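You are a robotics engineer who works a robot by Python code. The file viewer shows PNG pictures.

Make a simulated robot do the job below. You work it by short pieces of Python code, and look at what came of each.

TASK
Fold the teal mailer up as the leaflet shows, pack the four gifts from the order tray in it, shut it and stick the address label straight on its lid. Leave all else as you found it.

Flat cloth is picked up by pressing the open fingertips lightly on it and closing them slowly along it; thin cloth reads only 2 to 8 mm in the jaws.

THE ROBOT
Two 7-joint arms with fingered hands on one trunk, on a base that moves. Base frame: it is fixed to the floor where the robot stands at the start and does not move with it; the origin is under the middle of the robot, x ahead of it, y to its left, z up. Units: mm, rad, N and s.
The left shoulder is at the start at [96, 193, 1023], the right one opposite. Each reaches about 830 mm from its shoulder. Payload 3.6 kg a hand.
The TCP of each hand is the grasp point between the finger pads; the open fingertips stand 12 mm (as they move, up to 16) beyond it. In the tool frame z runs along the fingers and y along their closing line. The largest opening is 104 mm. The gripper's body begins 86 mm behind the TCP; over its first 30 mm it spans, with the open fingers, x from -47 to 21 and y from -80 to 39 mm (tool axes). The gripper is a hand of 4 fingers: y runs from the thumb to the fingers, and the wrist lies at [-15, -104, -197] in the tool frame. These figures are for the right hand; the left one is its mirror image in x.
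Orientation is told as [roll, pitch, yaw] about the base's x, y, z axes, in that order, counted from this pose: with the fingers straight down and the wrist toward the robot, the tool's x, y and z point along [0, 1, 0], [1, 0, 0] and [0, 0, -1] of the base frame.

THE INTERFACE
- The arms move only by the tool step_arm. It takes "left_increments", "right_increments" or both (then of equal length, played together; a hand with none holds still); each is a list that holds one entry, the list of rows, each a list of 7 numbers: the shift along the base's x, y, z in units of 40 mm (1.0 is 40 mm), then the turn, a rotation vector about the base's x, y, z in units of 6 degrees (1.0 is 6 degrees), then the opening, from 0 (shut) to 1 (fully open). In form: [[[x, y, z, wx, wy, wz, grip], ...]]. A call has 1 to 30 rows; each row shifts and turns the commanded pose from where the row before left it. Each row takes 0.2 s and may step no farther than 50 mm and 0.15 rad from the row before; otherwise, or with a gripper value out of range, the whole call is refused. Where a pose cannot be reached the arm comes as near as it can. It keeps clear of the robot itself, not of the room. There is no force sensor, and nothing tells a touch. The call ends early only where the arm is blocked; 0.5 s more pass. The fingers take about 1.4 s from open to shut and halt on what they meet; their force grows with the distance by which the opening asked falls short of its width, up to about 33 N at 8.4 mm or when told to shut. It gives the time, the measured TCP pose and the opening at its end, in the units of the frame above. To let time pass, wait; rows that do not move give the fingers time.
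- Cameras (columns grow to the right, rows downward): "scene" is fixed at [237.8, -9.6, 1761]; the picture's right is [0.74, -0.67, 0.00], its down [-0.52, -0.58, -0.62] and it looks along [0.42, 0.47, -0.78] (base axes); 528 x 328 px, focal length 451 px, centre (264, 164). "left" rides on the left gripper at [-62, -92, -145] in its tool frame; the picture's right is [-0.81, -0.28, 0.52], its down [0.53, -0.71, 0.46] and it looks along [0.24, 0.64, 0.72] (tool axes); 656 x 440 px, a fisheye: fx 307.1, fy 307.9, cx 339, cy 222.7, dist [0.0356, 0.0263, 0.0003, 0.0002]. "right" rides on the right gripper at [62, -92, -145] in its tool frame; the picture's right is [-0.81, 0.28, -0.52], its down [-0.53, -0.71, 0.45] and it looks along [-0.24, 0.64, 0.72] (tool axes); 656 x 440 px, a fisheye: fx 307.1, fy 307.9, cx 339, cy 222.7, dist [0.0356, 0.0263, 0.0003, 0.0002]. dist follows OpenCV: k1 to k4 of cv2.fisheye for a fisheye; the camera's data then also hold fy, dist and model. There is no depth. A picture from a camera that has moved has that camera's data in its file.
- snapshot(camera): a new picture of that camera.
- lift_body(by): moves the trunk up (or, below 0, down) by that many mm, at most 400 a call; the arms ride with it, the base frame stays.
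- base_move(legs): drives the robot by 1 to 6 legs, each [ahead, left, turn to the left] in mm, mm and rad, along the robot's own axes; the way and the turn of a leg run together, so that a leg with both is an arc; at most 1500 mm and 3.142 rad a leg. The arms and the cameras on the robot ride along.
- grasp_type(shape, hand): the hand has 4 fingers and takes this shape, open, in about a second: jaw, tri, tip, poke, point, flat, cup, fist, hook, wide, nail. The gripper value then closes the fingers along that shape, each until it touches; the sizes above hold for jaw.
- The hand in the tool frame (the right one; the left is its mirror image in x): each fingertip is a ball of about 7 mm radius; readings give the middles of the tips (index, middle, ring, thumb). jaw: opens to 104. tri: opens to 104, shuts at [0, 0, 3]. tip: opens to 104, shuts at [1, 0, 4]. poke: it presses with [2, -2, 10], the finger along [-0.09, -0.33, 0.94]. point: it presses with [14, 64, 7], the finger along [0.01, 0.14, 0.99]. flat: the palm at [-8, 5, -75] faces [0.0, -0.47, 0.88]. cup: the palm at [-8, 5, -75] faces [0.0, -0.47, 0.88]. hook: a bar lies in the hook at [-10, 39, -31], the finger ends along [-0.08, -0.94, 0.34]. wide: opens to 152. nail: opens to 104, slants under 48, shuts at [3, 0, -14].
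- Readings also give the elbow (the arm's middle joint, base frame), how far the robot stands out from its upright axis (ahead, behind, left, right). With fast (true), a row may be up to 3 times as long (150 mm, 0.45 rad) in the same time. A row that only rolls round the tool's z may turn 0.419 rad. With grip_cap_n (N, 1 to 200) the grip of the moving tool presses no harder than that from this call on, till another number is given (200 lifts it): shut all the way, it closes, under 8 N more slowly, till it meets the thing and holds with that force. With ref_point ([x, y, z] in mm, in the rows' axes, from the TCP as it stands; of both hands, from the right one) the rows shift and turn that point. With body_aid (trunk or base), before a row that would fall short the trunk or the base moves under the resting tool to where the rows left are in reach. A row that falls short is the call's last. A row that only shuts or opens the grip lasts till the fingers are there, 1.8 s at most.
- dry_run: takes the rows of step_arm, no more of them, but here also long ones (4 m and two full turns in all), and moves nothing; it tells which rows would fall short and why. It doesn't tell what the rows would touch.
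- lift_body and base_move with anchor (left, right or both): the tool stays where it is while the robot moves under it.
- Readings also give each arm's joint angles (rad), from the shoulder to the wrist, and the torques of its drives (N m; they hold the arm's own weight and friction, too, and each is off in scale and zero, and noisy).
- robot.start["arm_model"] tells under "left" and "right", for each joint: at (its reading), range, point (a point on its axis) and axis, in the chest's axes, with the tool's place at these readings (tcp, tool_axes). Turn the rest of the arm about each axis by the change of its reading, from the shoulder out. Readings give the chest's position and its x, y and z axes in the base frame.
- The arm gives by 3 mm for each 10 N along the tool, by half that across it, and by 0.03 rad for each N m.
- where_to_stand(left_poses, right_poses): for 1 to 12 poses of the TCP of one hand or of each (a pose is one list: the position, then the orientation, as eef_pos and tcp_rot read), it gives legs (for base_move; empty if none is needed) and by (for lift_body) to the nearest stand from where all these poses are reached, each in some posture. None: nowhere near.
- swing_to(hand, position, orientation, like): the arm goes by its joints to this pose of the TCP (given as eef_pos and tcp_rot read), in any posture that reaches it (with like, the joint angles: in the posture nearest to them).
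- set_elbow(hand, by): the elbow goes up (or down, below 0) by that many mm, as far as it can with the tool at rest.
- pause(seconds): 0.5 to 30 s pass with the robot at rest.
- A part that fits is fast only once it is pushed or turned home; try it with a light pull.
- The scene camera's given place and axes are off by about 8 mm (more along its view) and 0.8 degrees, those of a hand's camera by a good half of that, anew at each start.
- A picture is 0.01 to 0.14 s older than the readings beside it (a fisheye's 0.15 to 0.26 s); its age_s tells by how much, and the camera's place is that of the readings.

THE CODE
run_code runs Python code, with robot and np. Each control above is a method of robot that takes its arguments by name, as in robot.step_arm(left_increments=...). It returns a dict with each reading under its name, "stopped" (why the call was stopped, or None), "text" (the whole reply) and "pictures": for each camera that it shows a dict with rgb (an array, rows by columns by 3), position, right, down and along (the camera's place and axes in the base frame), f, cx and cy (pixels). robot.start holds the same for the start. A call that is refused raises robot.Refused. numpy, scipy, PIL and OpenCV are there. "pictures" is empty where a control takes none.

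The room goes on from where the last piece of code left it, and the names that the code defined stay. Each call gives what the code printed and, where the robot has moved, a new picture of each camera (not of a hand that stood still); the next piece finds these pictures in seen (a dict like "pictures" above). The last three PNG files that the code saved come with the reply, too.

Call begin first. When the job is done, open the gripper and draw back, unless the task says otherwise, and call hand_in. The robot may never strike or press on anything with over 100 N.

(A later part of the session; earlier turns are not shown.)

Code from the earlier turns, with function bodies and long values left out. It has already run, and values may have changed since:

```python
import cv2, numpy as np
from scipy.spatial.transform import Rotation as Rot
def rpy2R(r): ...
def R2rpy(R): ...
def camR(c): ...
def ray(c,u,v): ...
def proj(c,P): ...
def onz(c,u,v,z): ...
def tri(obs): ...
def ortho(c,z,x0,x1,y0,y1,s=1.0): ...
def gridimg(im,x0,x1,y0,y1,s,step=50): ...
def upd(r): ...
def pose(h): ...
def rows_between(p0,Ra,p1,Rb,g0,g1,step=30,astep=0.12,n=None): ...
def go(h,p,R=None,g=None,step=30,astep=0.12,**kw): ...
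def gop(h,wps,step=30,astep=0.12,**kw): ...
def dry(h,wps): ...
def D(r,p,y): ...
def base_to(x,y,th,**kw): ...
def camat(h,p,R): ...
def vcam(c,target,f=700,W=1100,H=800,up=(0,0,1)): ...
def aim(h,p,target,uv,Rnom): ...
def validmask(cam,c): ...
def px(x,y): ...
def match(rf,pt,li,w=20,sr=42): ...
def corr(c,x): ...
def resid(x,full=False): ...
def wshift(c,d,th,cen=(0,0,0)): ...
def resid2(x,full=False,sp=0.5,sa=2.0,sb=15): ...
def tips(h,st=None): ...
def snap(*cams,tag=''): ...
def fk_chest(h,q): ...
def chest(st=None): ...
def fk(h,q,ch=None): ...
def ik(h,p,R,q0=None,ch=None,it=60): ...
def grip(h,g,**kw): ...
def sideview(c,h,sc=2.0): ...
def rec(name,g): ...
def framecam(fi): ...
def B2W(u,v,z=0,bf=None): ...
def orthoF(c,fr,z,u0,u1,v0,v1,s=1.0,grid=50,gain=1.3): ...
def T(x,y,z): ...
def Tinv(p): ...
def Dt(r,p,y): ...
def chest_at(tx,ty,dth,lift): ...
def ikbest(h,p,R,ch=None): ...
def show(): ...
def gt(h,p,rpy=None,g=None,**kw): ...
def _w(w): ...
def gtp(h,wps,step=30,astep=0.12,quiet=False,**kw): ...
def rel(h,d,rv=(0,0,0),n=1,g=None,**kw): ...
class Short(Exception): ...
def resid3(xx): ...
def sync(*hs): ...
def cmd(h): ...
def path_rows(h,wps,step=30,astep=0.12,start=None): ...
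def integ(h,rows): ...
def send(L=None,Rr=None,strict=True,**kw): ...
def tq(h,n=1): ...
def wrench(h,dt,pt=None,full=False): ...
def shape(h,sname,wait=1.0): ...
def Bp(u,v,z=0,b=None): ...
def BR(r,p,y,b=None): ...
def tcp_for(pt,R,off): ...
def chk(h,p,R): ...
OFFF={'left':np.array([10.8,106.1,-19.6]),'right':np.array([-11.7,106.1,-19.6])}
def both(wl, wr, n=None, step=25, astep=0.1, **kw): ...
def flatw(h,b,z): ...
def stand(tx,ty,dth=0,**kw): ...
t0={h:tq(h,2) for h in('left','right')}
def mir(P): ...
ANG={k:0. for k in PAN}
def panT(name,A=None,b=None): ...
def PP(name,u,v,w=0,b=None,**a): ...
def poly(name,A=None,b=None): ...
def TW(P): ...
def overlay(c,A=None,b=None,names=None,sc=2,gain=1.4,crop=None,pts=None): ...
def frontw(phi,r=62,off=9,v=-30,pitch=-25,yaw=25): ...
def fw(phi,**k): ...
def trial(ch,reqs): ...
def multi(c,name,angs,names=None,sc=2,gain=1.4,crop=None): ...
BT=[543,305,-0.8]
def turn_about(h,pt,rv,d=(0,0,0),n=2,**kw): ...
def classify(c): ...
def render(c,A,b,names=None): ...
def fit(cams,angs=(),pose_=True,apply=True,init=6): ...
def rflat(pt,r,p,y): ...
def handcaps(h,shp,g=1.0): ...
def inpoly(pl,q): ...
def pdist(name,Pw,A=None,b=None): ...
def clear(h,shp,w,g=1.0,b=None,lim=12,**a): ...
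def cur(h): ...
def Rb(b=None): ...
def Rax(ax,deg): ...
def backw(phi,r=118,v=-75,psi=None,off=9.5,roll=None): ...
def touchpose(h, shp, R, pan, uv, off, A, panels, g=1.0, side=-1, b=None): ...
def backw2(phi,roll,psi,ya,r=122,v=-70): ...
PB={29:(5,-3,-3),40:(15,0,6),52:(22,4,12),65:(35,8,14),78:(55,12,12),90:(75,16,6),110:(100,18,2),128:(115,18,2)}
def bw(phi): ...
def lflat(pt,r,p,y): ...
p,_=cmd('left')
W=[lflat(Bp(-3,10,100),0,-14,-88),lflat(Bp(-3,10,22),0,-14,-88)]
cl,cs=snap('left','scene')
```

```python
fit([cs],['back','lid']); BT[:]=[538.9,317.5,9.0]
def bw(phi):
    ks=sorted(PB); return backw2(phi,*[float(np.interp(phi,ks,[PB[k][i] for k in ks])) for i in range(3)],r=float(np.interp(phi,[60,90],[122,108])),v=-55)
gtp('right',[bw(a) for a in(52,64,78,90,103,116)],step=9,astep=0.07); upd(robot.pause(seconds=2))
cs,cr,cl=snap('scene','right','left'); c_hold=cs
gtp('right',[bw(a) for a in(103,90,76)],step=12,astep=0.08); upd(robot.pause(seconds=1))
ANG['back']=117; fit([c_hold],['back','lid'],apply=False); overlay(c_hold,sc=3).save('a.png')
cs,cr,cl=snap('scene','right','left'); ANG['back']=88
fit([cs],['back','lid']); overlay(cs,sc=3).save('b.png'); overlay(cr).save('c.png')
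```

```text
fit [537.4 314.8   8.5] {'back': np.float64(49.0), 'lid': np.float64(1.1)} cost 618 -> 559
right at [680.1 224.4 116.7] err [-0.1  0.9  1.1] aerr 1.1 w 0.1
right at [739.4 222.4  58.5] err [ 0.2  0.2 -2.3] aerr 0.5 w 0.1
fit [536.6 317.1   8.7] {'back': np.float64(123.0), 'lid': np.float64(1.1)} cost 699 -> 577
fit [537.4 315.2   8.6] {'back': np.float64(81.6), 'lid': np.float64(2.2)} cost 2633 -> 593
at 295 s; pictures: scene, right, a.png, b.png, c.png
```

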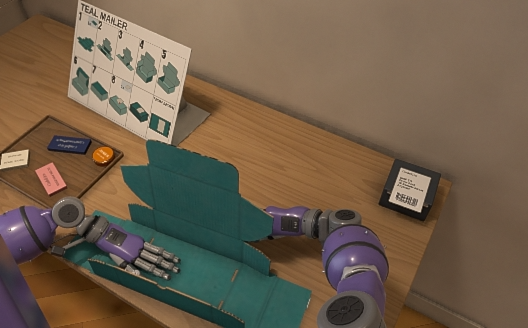

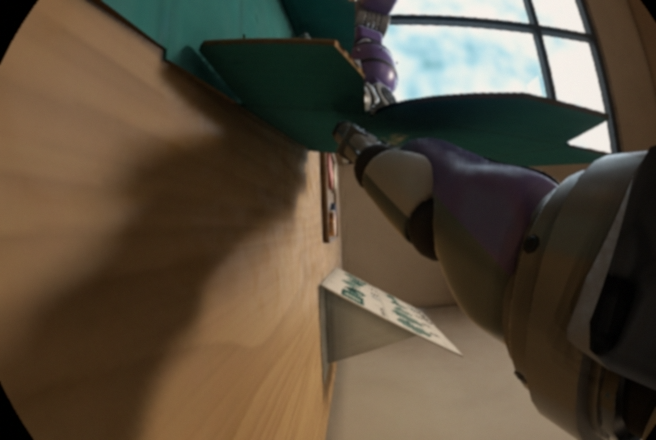

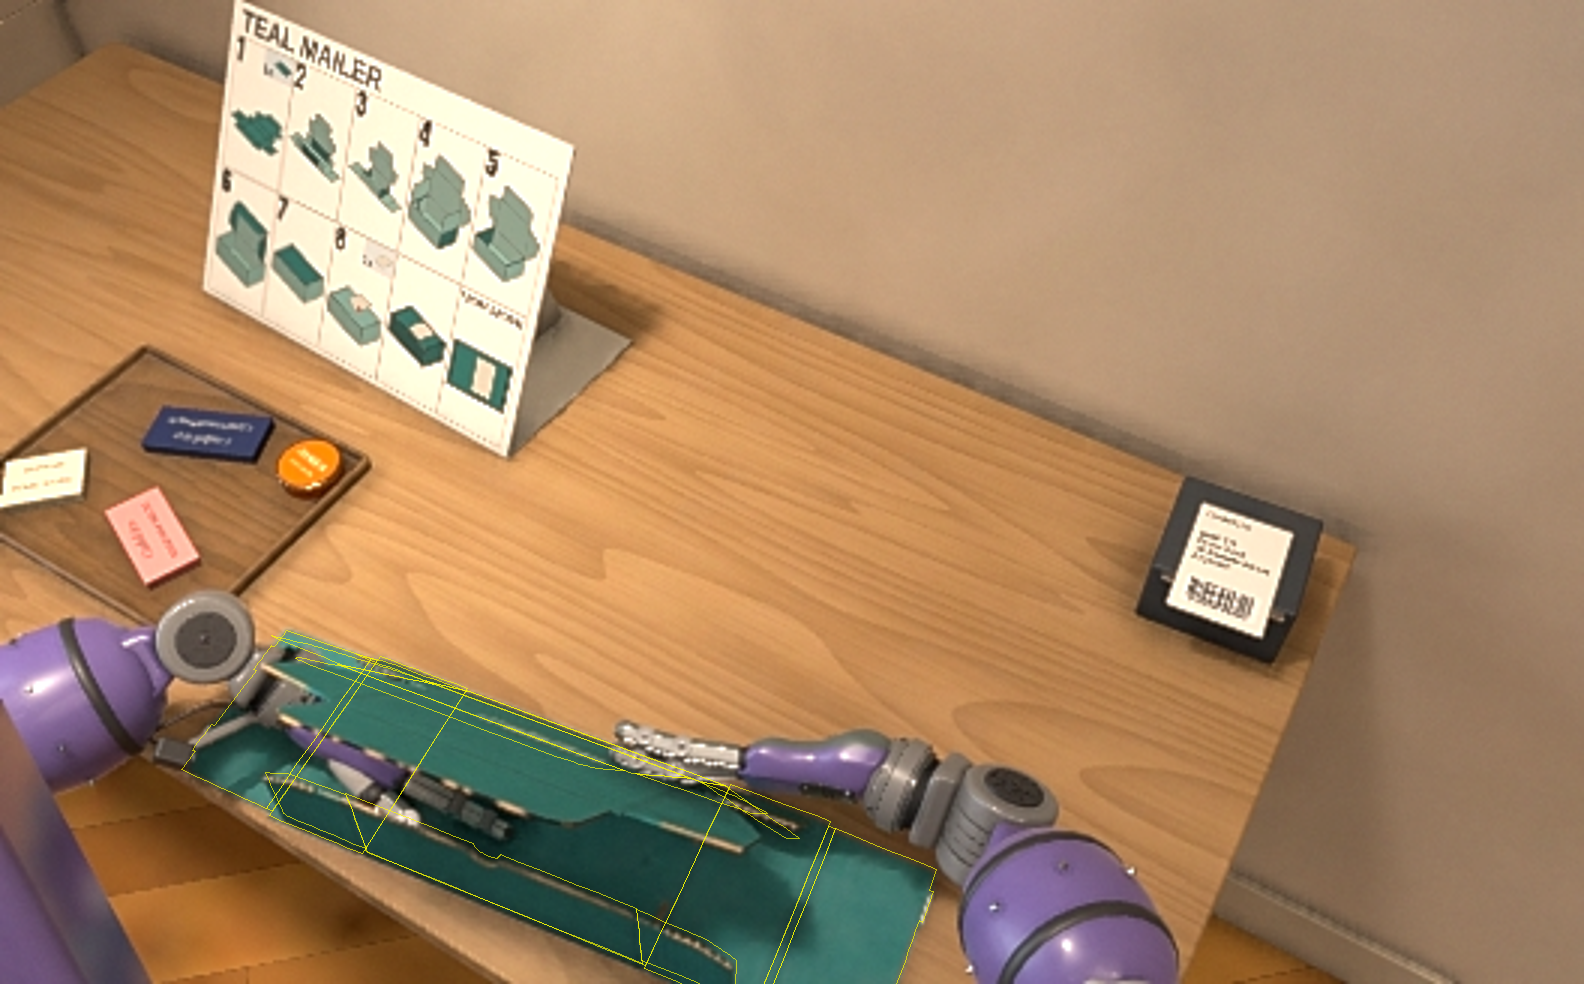

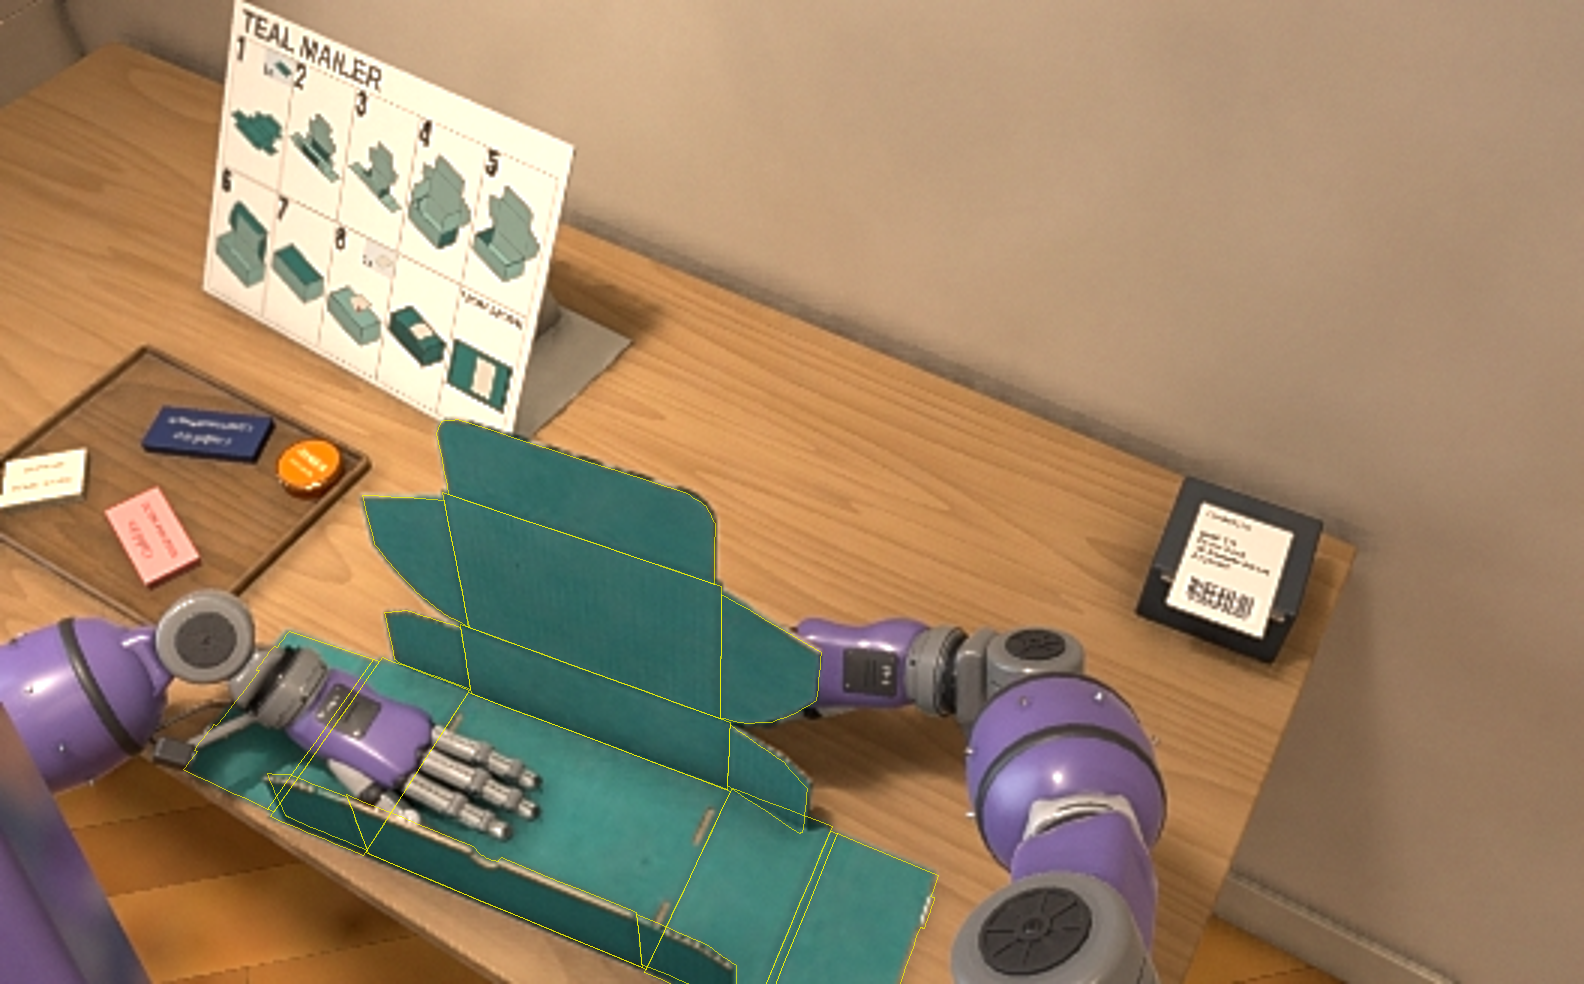

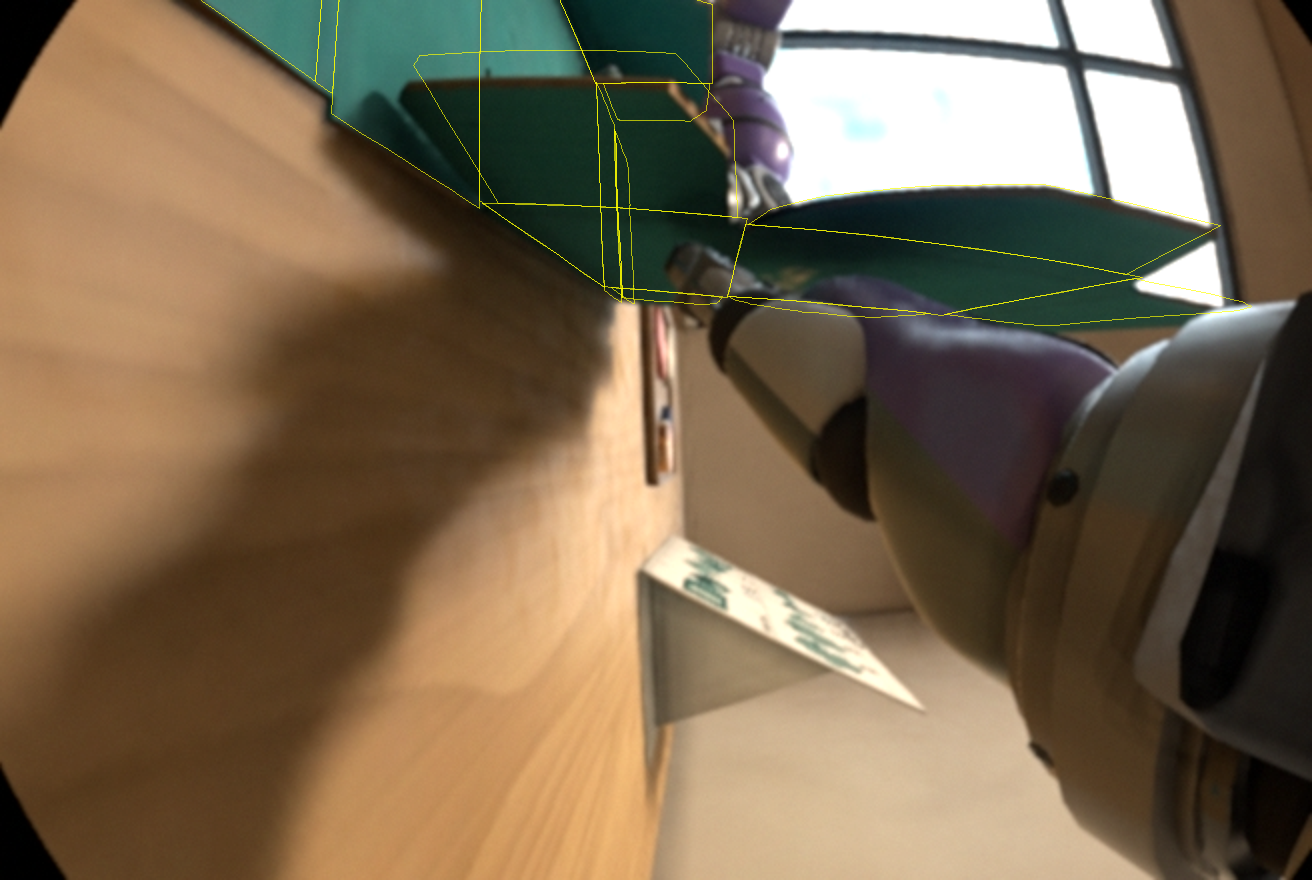

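```python
gtp('right',[bw(a) for a in(66,55)],step=12,astep=0.08); upd(robot.pause(seconds=1))
cs,cr=snap('scene','right'); fit([cs],['back','lid'],pose_=False); print(clear('right','flat',cur('right')))
upd(robot.pause(seconds=5)); cs=snap('scene'); fit([cs],['back','lid'],pose_=False)
```

```text
right at [754.8 213.4  22.8] err [ 0.2  1.1 -0.9] aerr 0.2 w 0.1
fit [537.4 315.2   8.6] {'back': np.float64(81.6), 'lid': np.float64(2.2)} cost 577 -> 577
{}
fit [537.4 315.2   8.6] {'back': np.float64(81.6), 'lid': np.float64(2.2)} cost 567 -> 567
at 302 s; pictures: scene, right, left
```

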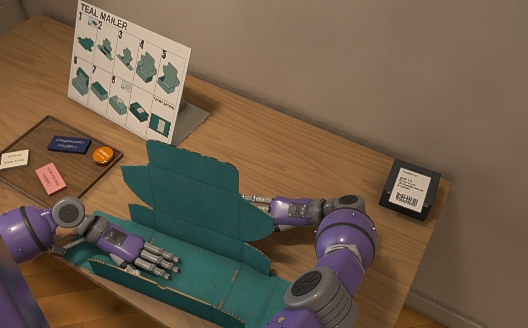

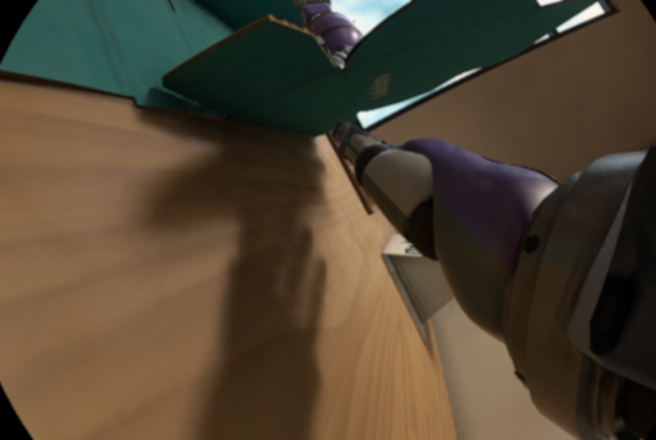

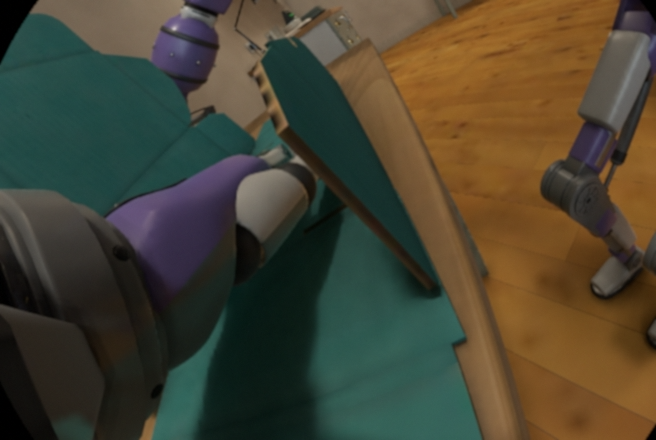

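```python
BT[:]=[538.9,317.5,9.0]
gtp('right',[bw(a) for a in(66,78,90,103,118)],step=10,astep=0.08); upd(robot.pause(seconds=6))
c_hold,cl=snap('scene','left'); overlay(cl,names=[]).save('a.png')
gtp('right',[bw(a) for a in(103,90,76,66)],step=12,astep=0.08); upd(robot.pause(seconds=1))
cs,cr=snap('scene','right'); ANG['back']=86; fit([cs],['back','lid'])
```

```text
right at [677.  224.4 115.8] err [ 0.7  1.5 -1. ] aerr 0.1 w 0.1
right at [747.4 219.9  41.3] err [-0.6  0.4 -2.4] aerr 0.2 w 0.1
fit [537.4 313.4   8.6] {'back': np.float64(92.0), 'lid': np.float64(3.8)} cost 3106 -> 604
at 318 s; pictures: scene, right, left, a.png
```

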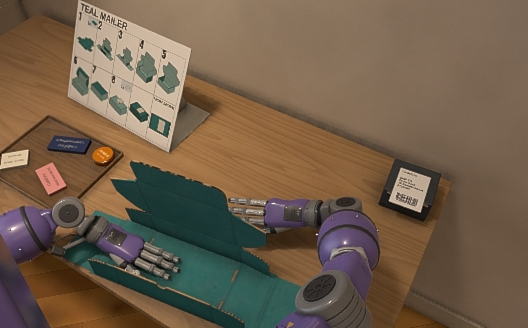

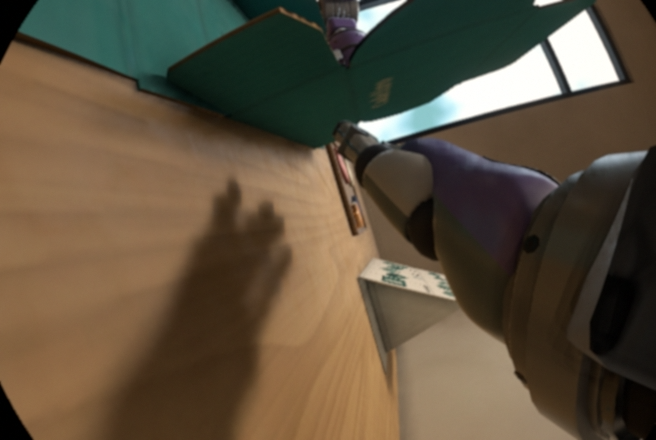

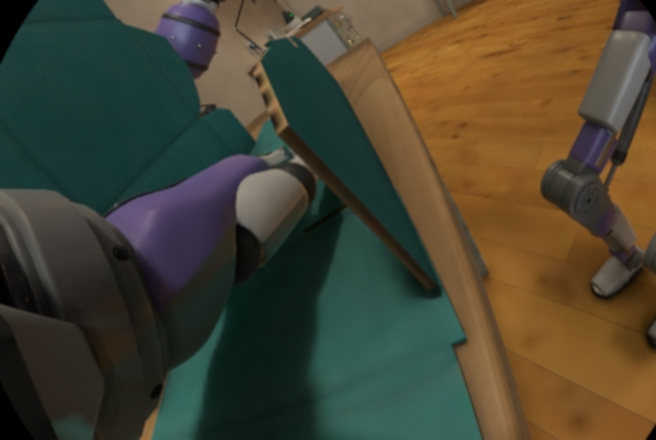

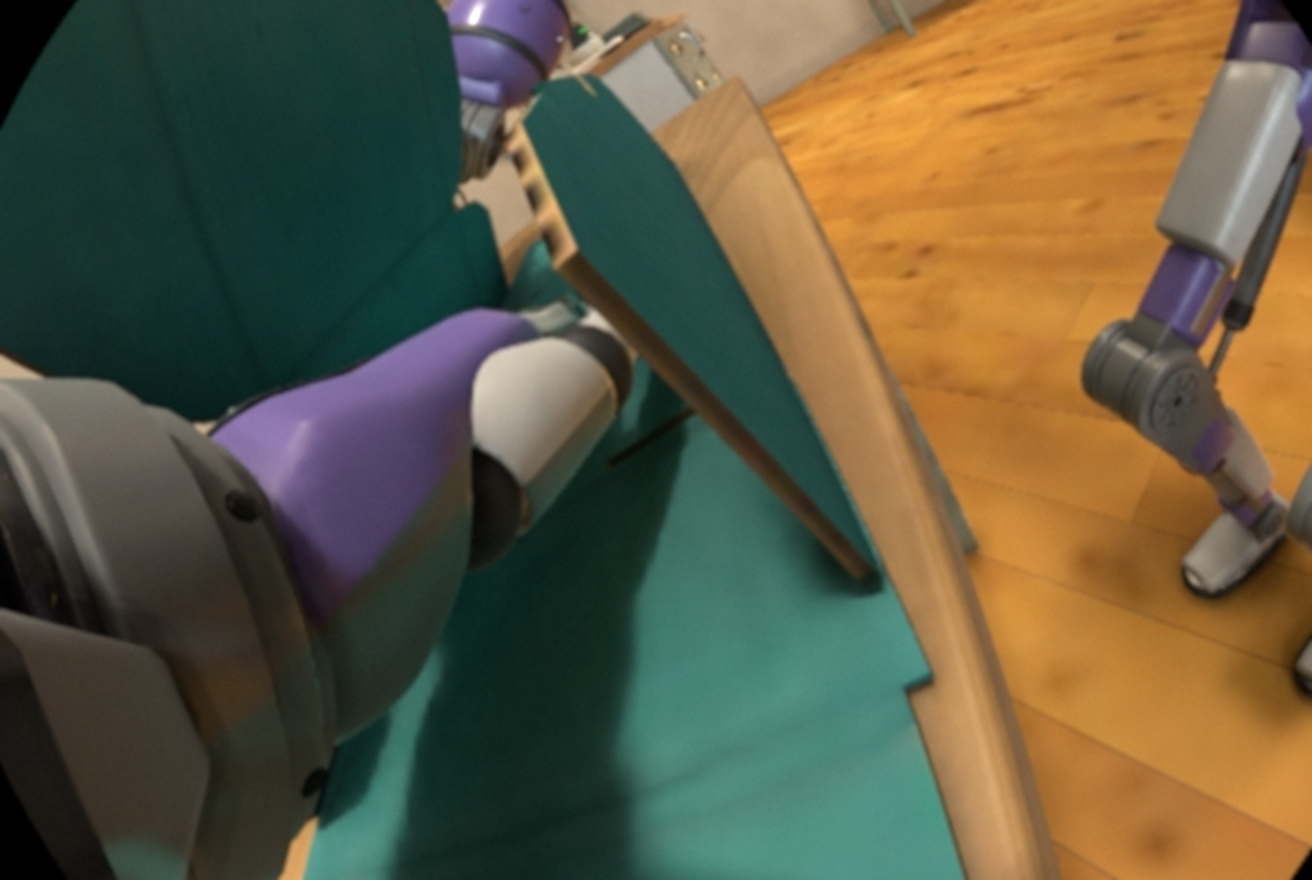

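```python
BT[:]=[538,316,8.8]
def lidpush(db,dl,v=-40,r=222):
    A=dict(ANG);A.update(back=ANG['back']+db,lid=ANG['lid']+dl)
    R=BR(0,-30,35); return touchpose('right','flat',R,'lid',(75.5+r,v),OFFF['right'],A,['lid','tuck','wR'],side=1)
def chkpath(h,shp,W,g=1.0,n=6,lim=10,start=None,**a):
    w0=start or cur(h)
    for i,w in enumerate(W):
        R1=w0[1] if (len(w)<2 or w[1] is None) else (w[1] if np.shape(w[1])==(3,3) else D(*w[1])); worst={}
        g1=w[2] if len(w)>2 and w[2] is not None else g
        for k in range(1,n+1):
            t=k/n; ww=(w0[0]+(np.asarray(w[0])-w0[0])*t,Rot.from_rotvec(Rot.from_matrix(R1@w0[1].T).as_rotvec()*t).as_matrix()@w0[1])
            for kk,vv in clear(h,shp,ww,g+(g1-g)*t,lim=lim,**a).items():
                if kk not in worst or float(vv.split()[0])<float(worst[kk].split()[0]): worst[kk]=vv
        if worst: print('  seg',i,worst)
        w0=(np.asarray(w[0],float),R1); g=g1
p,R=cur('right')
W=[(p+Rb()@[10,-150,40],R),rflat(Bp(110,-260,180),0,-25,70),rflat(Bp(10,-220,220),0,-30,35),lidpush(8,4)]
chkpath('right','flat',W); W2=[lidpush(-k*7.5,-k*5.5) for k in range(5)]
print(dry('right',[_w(w) for w in W+W2])[:400])
```

```text
right hand would fall short: row 1, 3, 4, 5, 6, 7 (row 1: the arm is stretched; short by 11.0 mm and 0.0 rad; another posture of the arm reaches the last pose; with body_aid the robot looks for a place from which the rows are in reach)
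right fingertips at the last pose, as now bent (base frame): [[607.0, 505.0, 954.0], [631.0, 504.0, 958.0], [645.0, 484.0, 958.0], [559.0, 480.0, 958.0]]
at 318 s; pictures: scene
```

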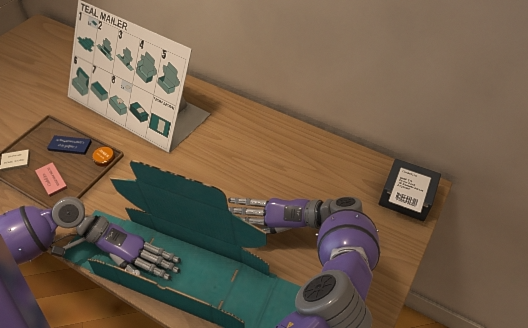

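```python
show()
def lidpush(db,dl,v=-40,r=222,yaw=55,pit=-30):
    A=dict(ANG);A.update(back=ANG['back']+db,lid=ANG['lid']+dl)
    R=BR(0,pit,yaw); return touchpose('right','flat',R,'lid',(75.5+r,v),OFFF['right'],A,['lid','tuck','wR'],side=1)
W=[rflat(Bp(140,-190,130),0,-28,85),rflat(Bp(100,-250,180),0,-28,75),rflat(Bp(25,-220,215),0,-30,65),lidpush(8,4)]
for w in W: print(chk('right',*w))
chkpath('right','flat',W); W2=[lidpush(-k*7.5,-k*5.5) for k in range(5)]
print(dry('right',[_w(w) for w in W+W2])[:400])
```

```text
left [506.4 422.3 -42.8] [  0.9 -16.6 -79.4] w 0.0 flat q [1.56, 0.81, -1.1, 1.69, 1.96, -1.07, -1.14] el [219. 680. 124.]
right [746.8 220.9  41.4] [-38.3 -21.2 132. ] w 0.1 flat q [-0.74, 2.46, 0.65, 0.96, 0.39, 1.24, 0.47] el [519. -38. 283.]
base [ 71.  209.2] 18.1 chest [145.2 233.9 264.3] trunk [-259.0, 277.0] t 318.1
right e0 a0 mg0.53 q[ 1.6  1.1 -0.7  1.1 -0.8  1.5  1.7]
right e0 a0 mg0.68 q[0.2 1.9 0.  1.4 0.  1.2 1.3]
right e0 a0 mg0.50 q[-0.1  1.2  1.   2.   2.3 -1.1 -0.9]
right e17 a6 mg0.02 q[ 0.6  2.  -0.2  2.5  0.6  0.1  1.1]
right hand would fall short: row 4 (row 4: joint 4 at its end (1 is at the shoulder); short by 50.0 mm and 0.052 rad; another posture of the arm reaches the last pose; with body_aid the robot looks for a place from which the rows are in reach)
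right fingertips at the last pose, as now bent (base frame): [[605.0, 495.0, 957.0], [627.0, 502.0, 961.0], [648.0, 488.0, 961.0], [568.0, 455.0, 961.0]]
at 318 s; pictures: scene
```

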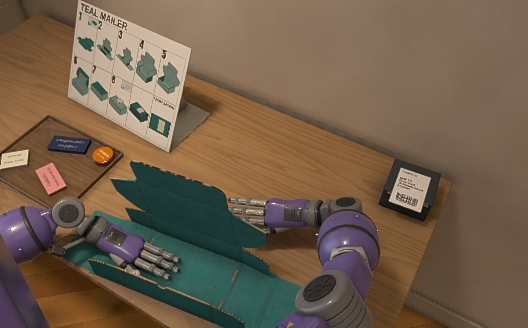

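```python
W[3]=lidpush(6,3,yaw=70,v=-60); W2=[lidpush(-k*7.5,-k*5.5,yaw=70-k*2,v=-60) for k in range(5)]
chkpath('right','flat',W); tx=dry('right',[_w(w) for w in W+W2]); print(tx[:300])
if 'every row' in tx:
    gtp('right',W); gtp('right',W2,step=10); upd(robot.pause(seconds=10))
    c_hold=snap('scene')
    gtp('right',W2[::-1]+[W[3]],step=15); upd(robot.pause(seconds=1))
    cs,cr=snap('scene','right'); ANG['back']=62;ANG['lid']=-15; fit([c_hold],['back','lid'],apply=False); ANG['back']=84;ANG['lid']=-3; fit([cs,cr],['back','lid','front','eBR','wR']); overlay(cs,sc=3).save('b.png'); overlay(cr).save('a.png')
```

```text
every row is in reach
right fingertips at the last pose, as now bent (base frame): [[613.0, 473.0, 958.0], [635.0, 483.0, 963.0], [657.0, 472.0, 962.0], [582.0, 430.0, 962.0]]
right at [523.5 178.8 139.3] err [-1.6 -0.5 -2.2] aerr 0.4 w 0.1
right at [707.3 214.  111.3] err [-0.4  0.2 -3.5] aerr 0.2 w 0.1
right at [524.  179.2 140.3] err [-1.1 -0.1 -1.2] aerr 0.3 w 0.1
fit [537.6 314.5   8.8] {'back': np.float64(53.4), 'lid': np.float64(-1.5)} cost 834 -> 594
fit [537.6 311.9   8.9] {'back': np.float64(51.0), 'lid': np.float64(1.5), 'front': np.float64(90.5), 'eBR': np.float64(14.1), 'wR': np.float64(7.1)} cost 13668 -> 3486
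at 343 s; pictures: scene, right, b.png, a.png
```

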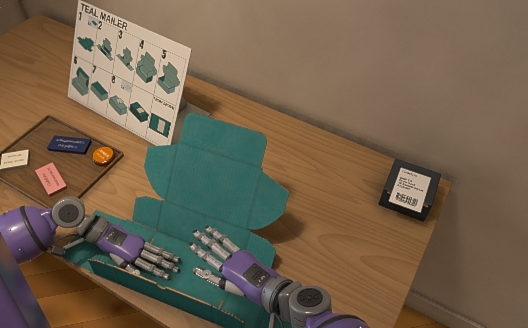

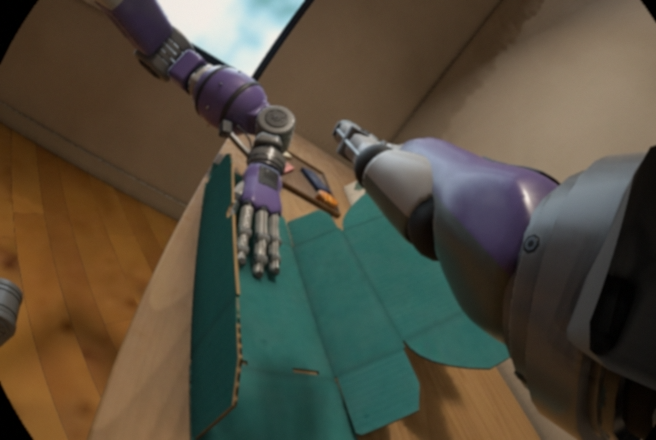

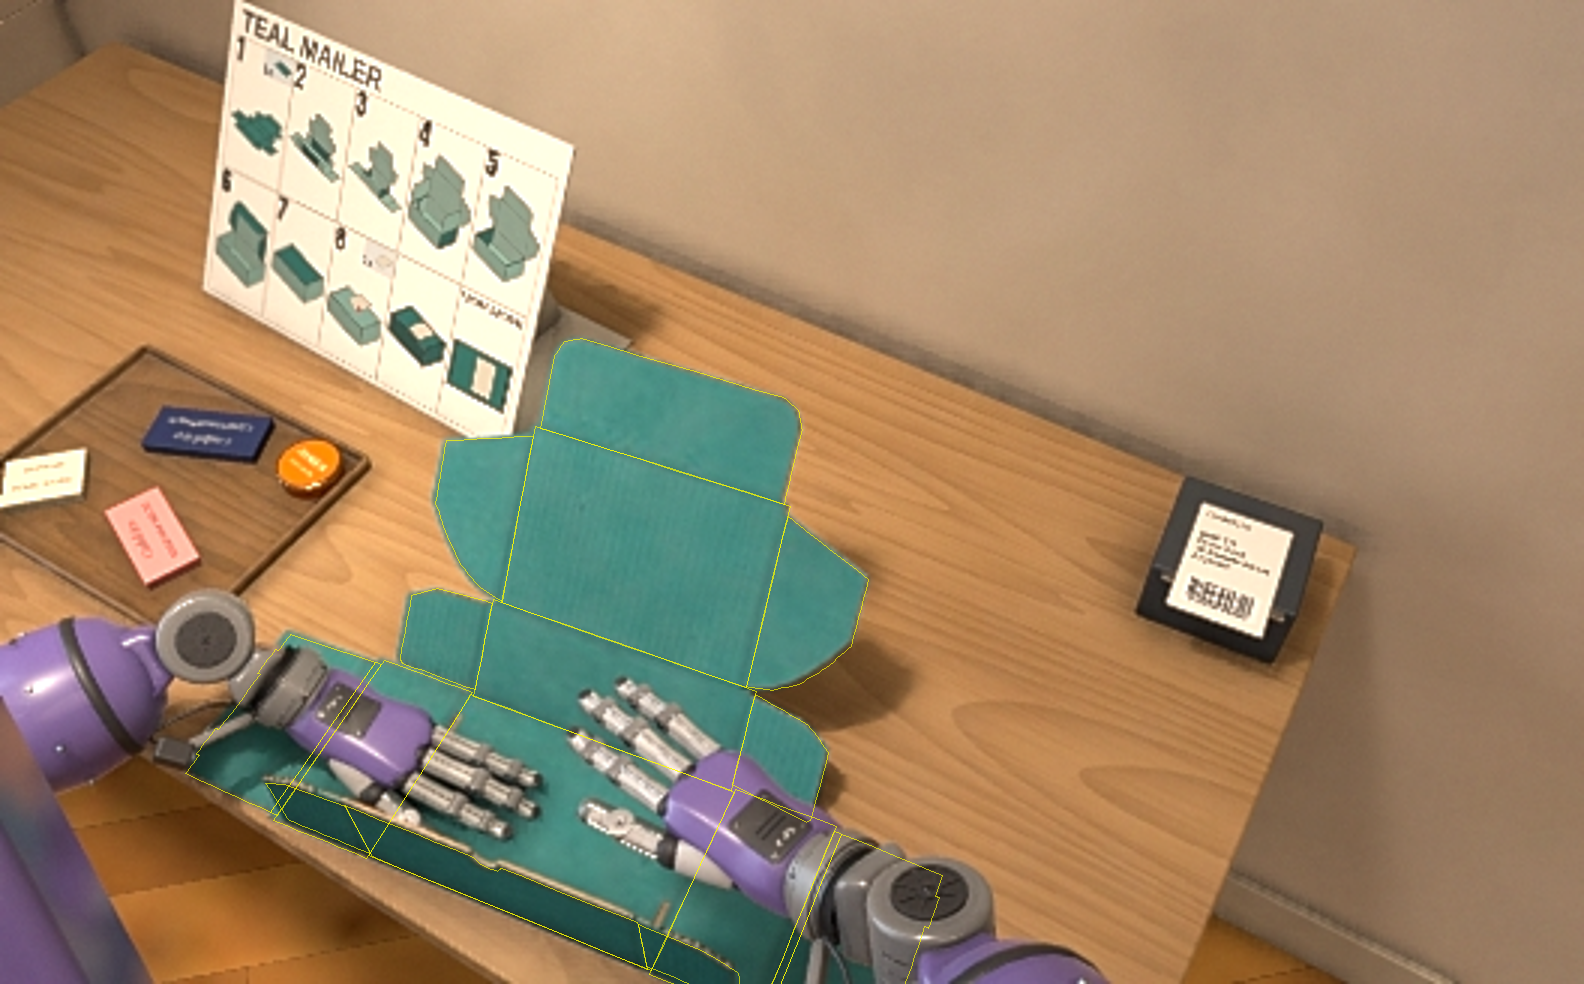

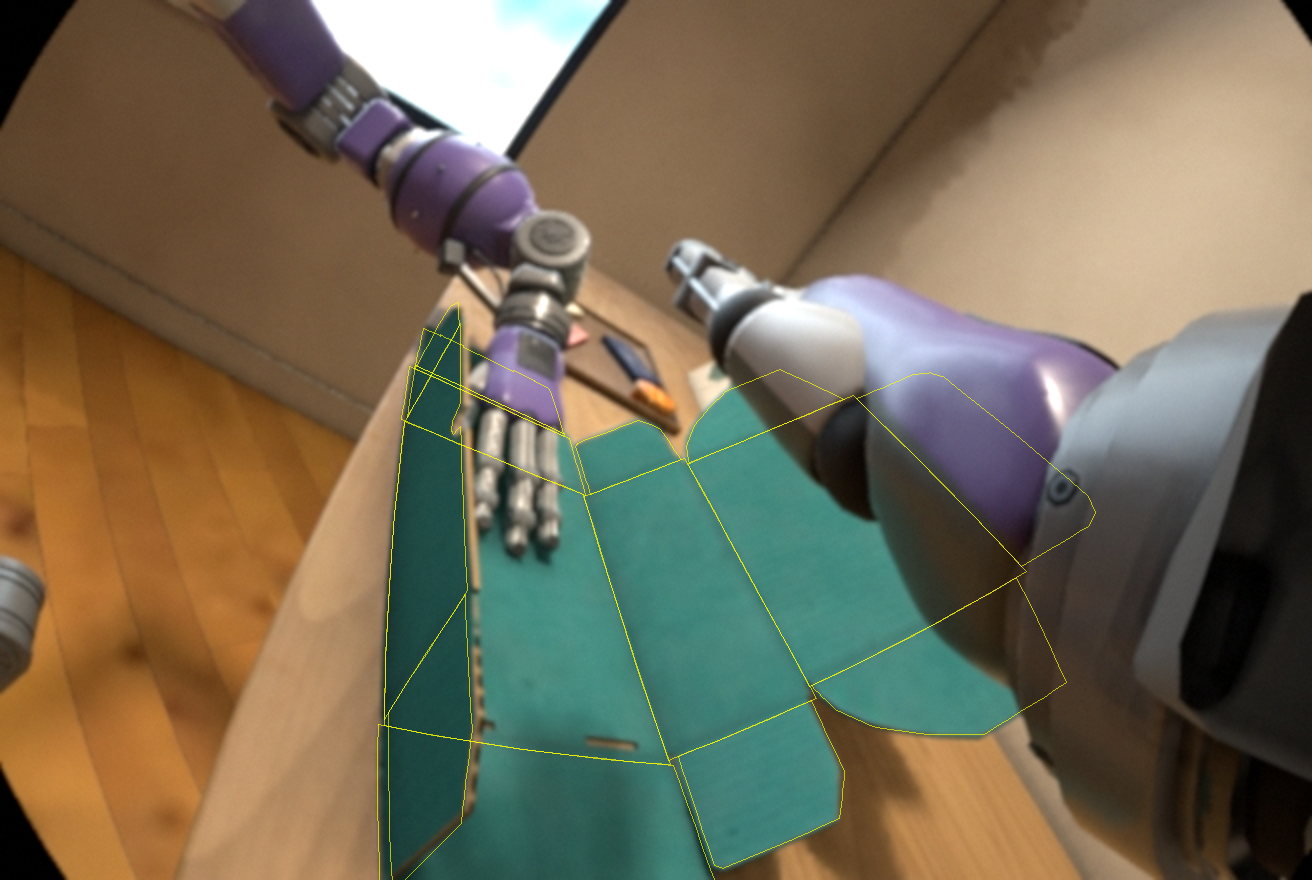

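```python
BT[:]=[538,315,8.8]; ANG.update(back=51.5,lid=0,front=93,wR=3,eBR=12)
def bw(phi):
    ks=sorted(PB); return backw2(phi,*[float(np.interp(phi,ks,[PB[k][i] for k in ks])) for i in range(3)],r=float(np.interp(phi,[45,75],[115,100])),v=-55)
b0=bw(42)
W=[rflat(Bp(60,-230,200),0,-28,75),rflat(Bp(150,-240,90),0,-26,80),rflat(Bp(175,-170,65),5,-26,85),b0]
chkpath('right','flat',W); W2=[bw(a) for a in(52,64,74,83)]
for a in(52,64,74,83): print(clear('right','flat',bw(a),back=a+3))
tx=dry('right',[_w(w) for w in W+W2]); print(tx[:300])
```

```text
seg 3 {'eBR': '7 thumb'}
{'back': '3 thumb', 'eBR': '2 thumb', 'lid': '11 index', 'wR': '9 thumb'}
{'back': '2 thumb', 'eBR': '1 thumb', 'lid': '7 index', 'wR': '9 index'}
{'back': '2 thumb', 'eBR': '2 thumb', 'lid': '6 index', 'wR': '8 index'}
{'back': '3 thumb', 'eBR': '3 thumb', 'lid': '6 index', 'wR': '7 index'}
every row is in reach
right fingertips at the last pose, as now bent (base frame): [[545.0, 430.0, 855.0], [542.0, 443.0, 875.0], [556.0, 443.0, 895.0], [561.0, 383.0, 834.0]]
at 343 s; pictures: scene
```

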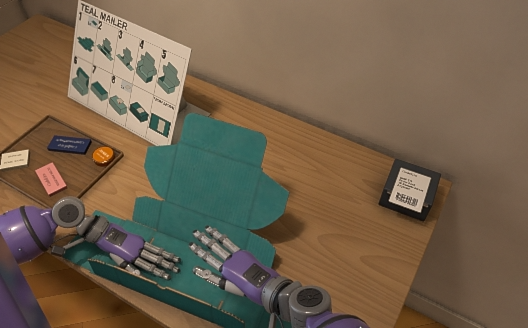

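```python
gtp('right',W); gtp('right',W2,step=10,astep=0.08); upd(robot.pause(seconds=1))
c_hold=snap('scene'); ANG['back']=86; fit([c_hold],['back','lid'],apply=False)
gtp('right',[bw(a) for a in(74,62)],step=10,astep=0.08); upd(robot.pause(seconds=1))
cs=snap('scene'); fit([cs],['back','lid','front'])
```

```text
right at [754.1 206.9 -14. ] err [-0.3 -0.5 -5.2] aerr 0.4 w 0.1
right at [728.6 218.6  58.2] err [-0.8 -2.3 -1.9] aerr 0.2 w 0.1
fit [538.4 315.8   8.6] {'back': np.float64(85.6), 'lid': np.float64(-4.9)} cost 1795 -> 641
right at [744.2 212.5  21.8] err [ 0.5 -1.5 -2.7] aerr 0.3 w 0.1
fit [538.  313.9   8.8] {'back': np.float64(66.1), 'lid': np.float64(-1.5), 'front': np.float64(93.0)} cost 6001 -> 563
at 354 s; pictures: scene, right
```

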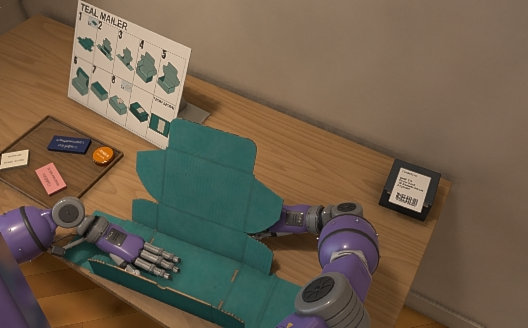

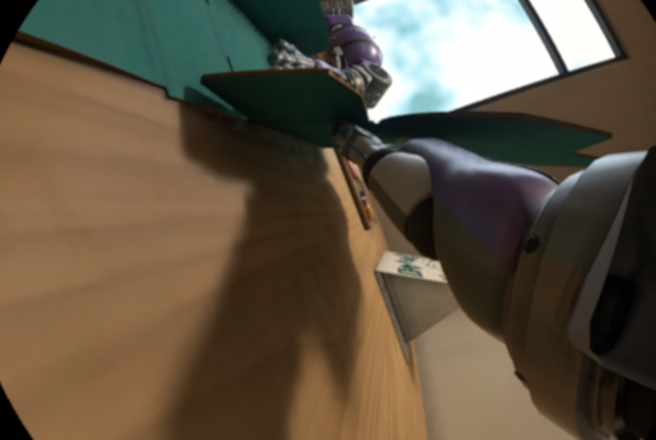

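```python
BT[:]=[538.5,316,8.8]
def bw(phi):
    ks=sorted(PB); return backw2(phi,*[float(np.interp(phi,ks,[PB[k][i] for k in ks])) for i in range(3)],r=float(np.interp(phi,[45,75],[115,96])),v=-55)
print([clear('right','flat',bw(a),back=a+3) for a in(90,103,120)])
gtp('right',[bw(a) for a in(74,90,103,120)],step=10,astep=0.08); upd(robot.pause(seconds=7))
c_hold=snap('scene'); ANG['back']=122; fit([c_hold],['back','lid'],apply=False)
gtp('right',[bw(a) for a in(110,100,90,80,70)],step=6,astep=0.05); upd(robot.pause(seconds=1))
cs=snap('scene'); ANG['back']=88; fit([cs],['back','lid','front'])
```

```text
[{'back': '4 index', 'eBR': '5 thumb', 'lid': '5 middle', 'wR': '9 index'}, {'back': '5 index', 'eBR': '8 thumb', 'lid': '4 middle', 'wR': '11 middle'}, {'back': '5 index', 'eBR': '9 thumb', 'lid': '4 middle', 'wR': '11 middle'}]
right at [681.  221.2 106.9] err [ 2.8 -0.  -0.8] aerr 0.4 w 0.1
fit [536.6 317.9   8.8] {'back': np.float64(122.0), 'lid': np.float64(-1.5)} cost 645 -> 587
right at [738.5 218.5  32. ] err [ 0.6  1.1 -1.5] aerr 0.3 w 0.1
fit [538.5 313.    8.8] {'back': np.float64(94.0), 'lid': np.float64(1.5), 'front': np.float64(93.0)} cost 3276 -> 604
at 372 s; pictures: scene, right
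```

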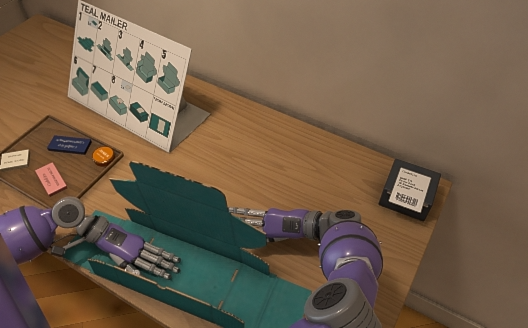

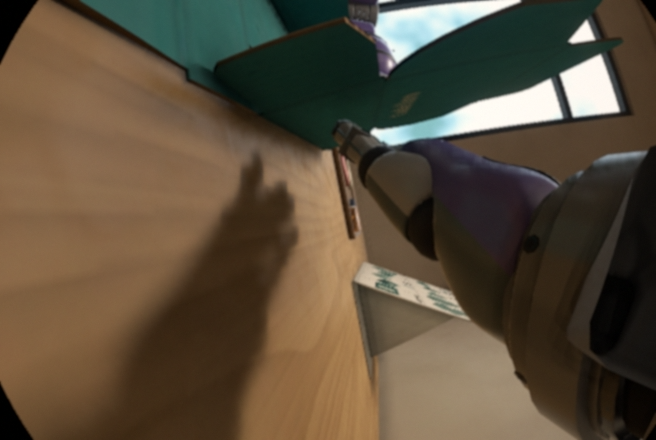

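```python
BT[:]=[538.5,315,8.8]
def earw(h,name,e,yaw,re=48,z=44,pit=-24):
    A=dict(ANG);A[name]=e; su=1 if name[1]=='B' else -1; sv=1 if name[2]=='L' else -1
    return touchpose(h,'flat',BR(0,pit,yaw),name,(su*(75.5+z),sv*(115+re)),OFFF[h],A,[name])
EB={0:(120,32),12:(118,32),35:(112,40),60:(102,46),90:(88,48),122:(72,48)}
def ebr(e):
    ks=sorted(EB); return earw('right','eBR',e,*[float(np.interp(e,ks,[EB[k][i] for k in ks])) for i in range(2)])
for e in(0,12,35,60,90,105,122): w=ebr(e); print(e,clear('right','flat',w,eBR=e),chk('right',*w))
w0=ebr(0); W=[(w0[0]+Rb()@[35,-40,35],w0[1]),(w0[0]+Rb()@[15,-10,0],w0[1])]
chkpath('right','flat',W); W2=[ebr(e) for e in(12,35,60,75,90,105,120)]
print(dry('right',[_w(w) for w in W+W2])[:300])
```

```text
0 {'eBR': '-0 index'} right e9 a3 mg0.02 q[ 2.   0.5 -1.7  0.2  2.6 -2.  -2.2]
12 {'eBR': '-0 index'} right e1 a0 mg0.02 q[ 2.   0.6 -1.8  0.2  2.7 -2.  -2.2]
35 {'eBR': '0 index'} right e0 a0 mg0.07 q[ 1.5  0.8 -0.5  0.9  1.9 -1.9 -1.7]
60 {'eBR': '-0 middle'} right e0 a0 mg0.54 q[ 1.4  1.1 -0.9  1.3 -0.8  1.5  1.5]
90 {'eBR': '0 middle'} right e0 a0 mg0.79 q[ 1.2  1.4 -0.8  1.7 -0.7  1.   1.6]
105 {'eBR': '0 middle'} right e0 a0 mg0.62 q[ 1.1  1.4 -0.8  1.9 -0.7  0.8  1.7]
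122 {'eBR': '0 middle'} right e0 a0 mg0.45 q[-0.1  1.9 -0.   2.1  0.4  0.4  0.8]
right hand would fall short: row 1, 2, 3 (row 1: joint 2 at its end (1 is at the shoulder); short by 66.0 mm and 0.349 rad; another posture of the arm reaches the last pose; with body_aid the robot looks for a place from which the rows are in reach)
right fingertips at the last pose, as now bent (ba
at 372 s; pictures: scene
```

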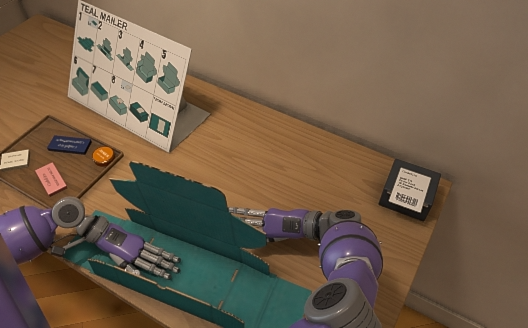

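```python
show()
EB={0:(98,48),12:(98,48),35:(98,48),60:(95,48),90:(86,48),122:(72,48)}
for e in(0,12,35,60): w=ebr(e); print(e,clear('right','flat',w,eBR=e),chk('right',*w))
w0=ebr(0); W=[(w0[0]+Rb()@[25,0,25],w0[1]),(w0[0]+Rb()@[8,0,0],w0[1])]
chkpath('right','flat',W); W2=[ebr(e) for e in(12,35,60,75,90,105,120)]
tx=dry('right',[_w(w) for w in W+W2]); print(tx[:300])
```

```text
left [506.8 421.2 -42.9] [  0.8 -16.6 -79.4] w 0.0 flat q [1.56, 0.81, -1.1, 1.7, 1.96, -1.07, -1.14] el [221. 680. 125.]
right [738.3 218.5  32. ] [-44.5 -18.8 133.9] w 0.1 flat q [-0.71, 2.4, 0.62, 1.1, 0.44, 1.15, 0.29] el [511. -58. 284.]
base [ 71.  209.2] 18.1 chest [145.  233.4 263.7] trunk [-259.0, 277.0] t 372.2
0 {'eBR': '-0 index'} right e0 a0 mg0.41 q[ 1.7  1.  -1.2  1.   2.5 -1.5 -1.7]
12 {'eBR': '0 index'} right e0 a0 mg0.38 q[ 1.7  1.1 -1.2  1.1  2.5 -1.5 -1.7]
35 {'eBR': '-0 index'} right e0 a0 mg0.33 q[ 1.7  1.2 -1.3  1.3  2.5 -1.4 -1.7]
60 {'eBR': '-0 middle'} right e0 a0 mg0.72 q[ 1.3  1.2 -0.8  1.5 -0.7  1.3  1.6]
every row is in reach
right fingertips at the last pose, as now bent (base frame): [[475.0, 359.0, 815.0], [495.0, 374.0, 819.0], [517.0, 366.0, 820.0], [451.0, 311.0, 825.0]]
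at 372 s; pictures: scene
```

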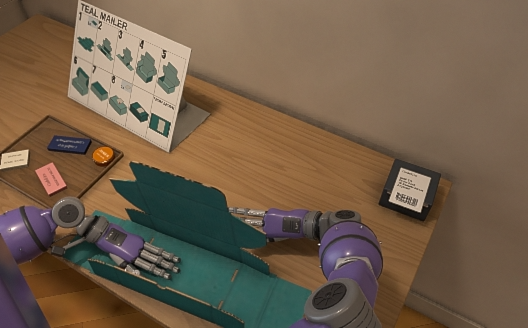

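```python
gtp('right',W); gtp('right',W2,step=8,astep=0.06); upd(robot.pause(seconds=4))
c_hold,cr=snap('scene','right'); overlay(cr,dict(ANG,eBR=120)).save('a.png')
gtp('right',[ebr(e) for e in(105,90,75)]+[rflat(Bp(10,-190,60),0,-22,80)],step=10,astep=0.08); upd(robot.pause(seconds=0.5))
cs,cr=snap('scene','right'); ANG['eBR']=88; fit([cs],['back','lid','front']); overlay(cr).save('b.png'); overlay(cs,sc=3).save('c.png')
```

```text
right at [688.   81.6 -15.3] err [ 1.2 -0.6 -1.2] aerr 0.2 w 0.1
right at [554.  134.7 -19.4] err [-1.5 -0.9 -0. ] aerr 0.1 w 0.1
right at [563.7  37.2   0.5] err [-0.1 -0.8 -1.6] aerr 0.2 w 0.1
fit [537.  315.    8.6] {'back': np.float64(88.0), 'lid': np.float64(1.5), 'front': np.float64(93.0)} cost 2813 -> 587
at 388 s; pictures: scene, right, a.png, b.png, c.png
```

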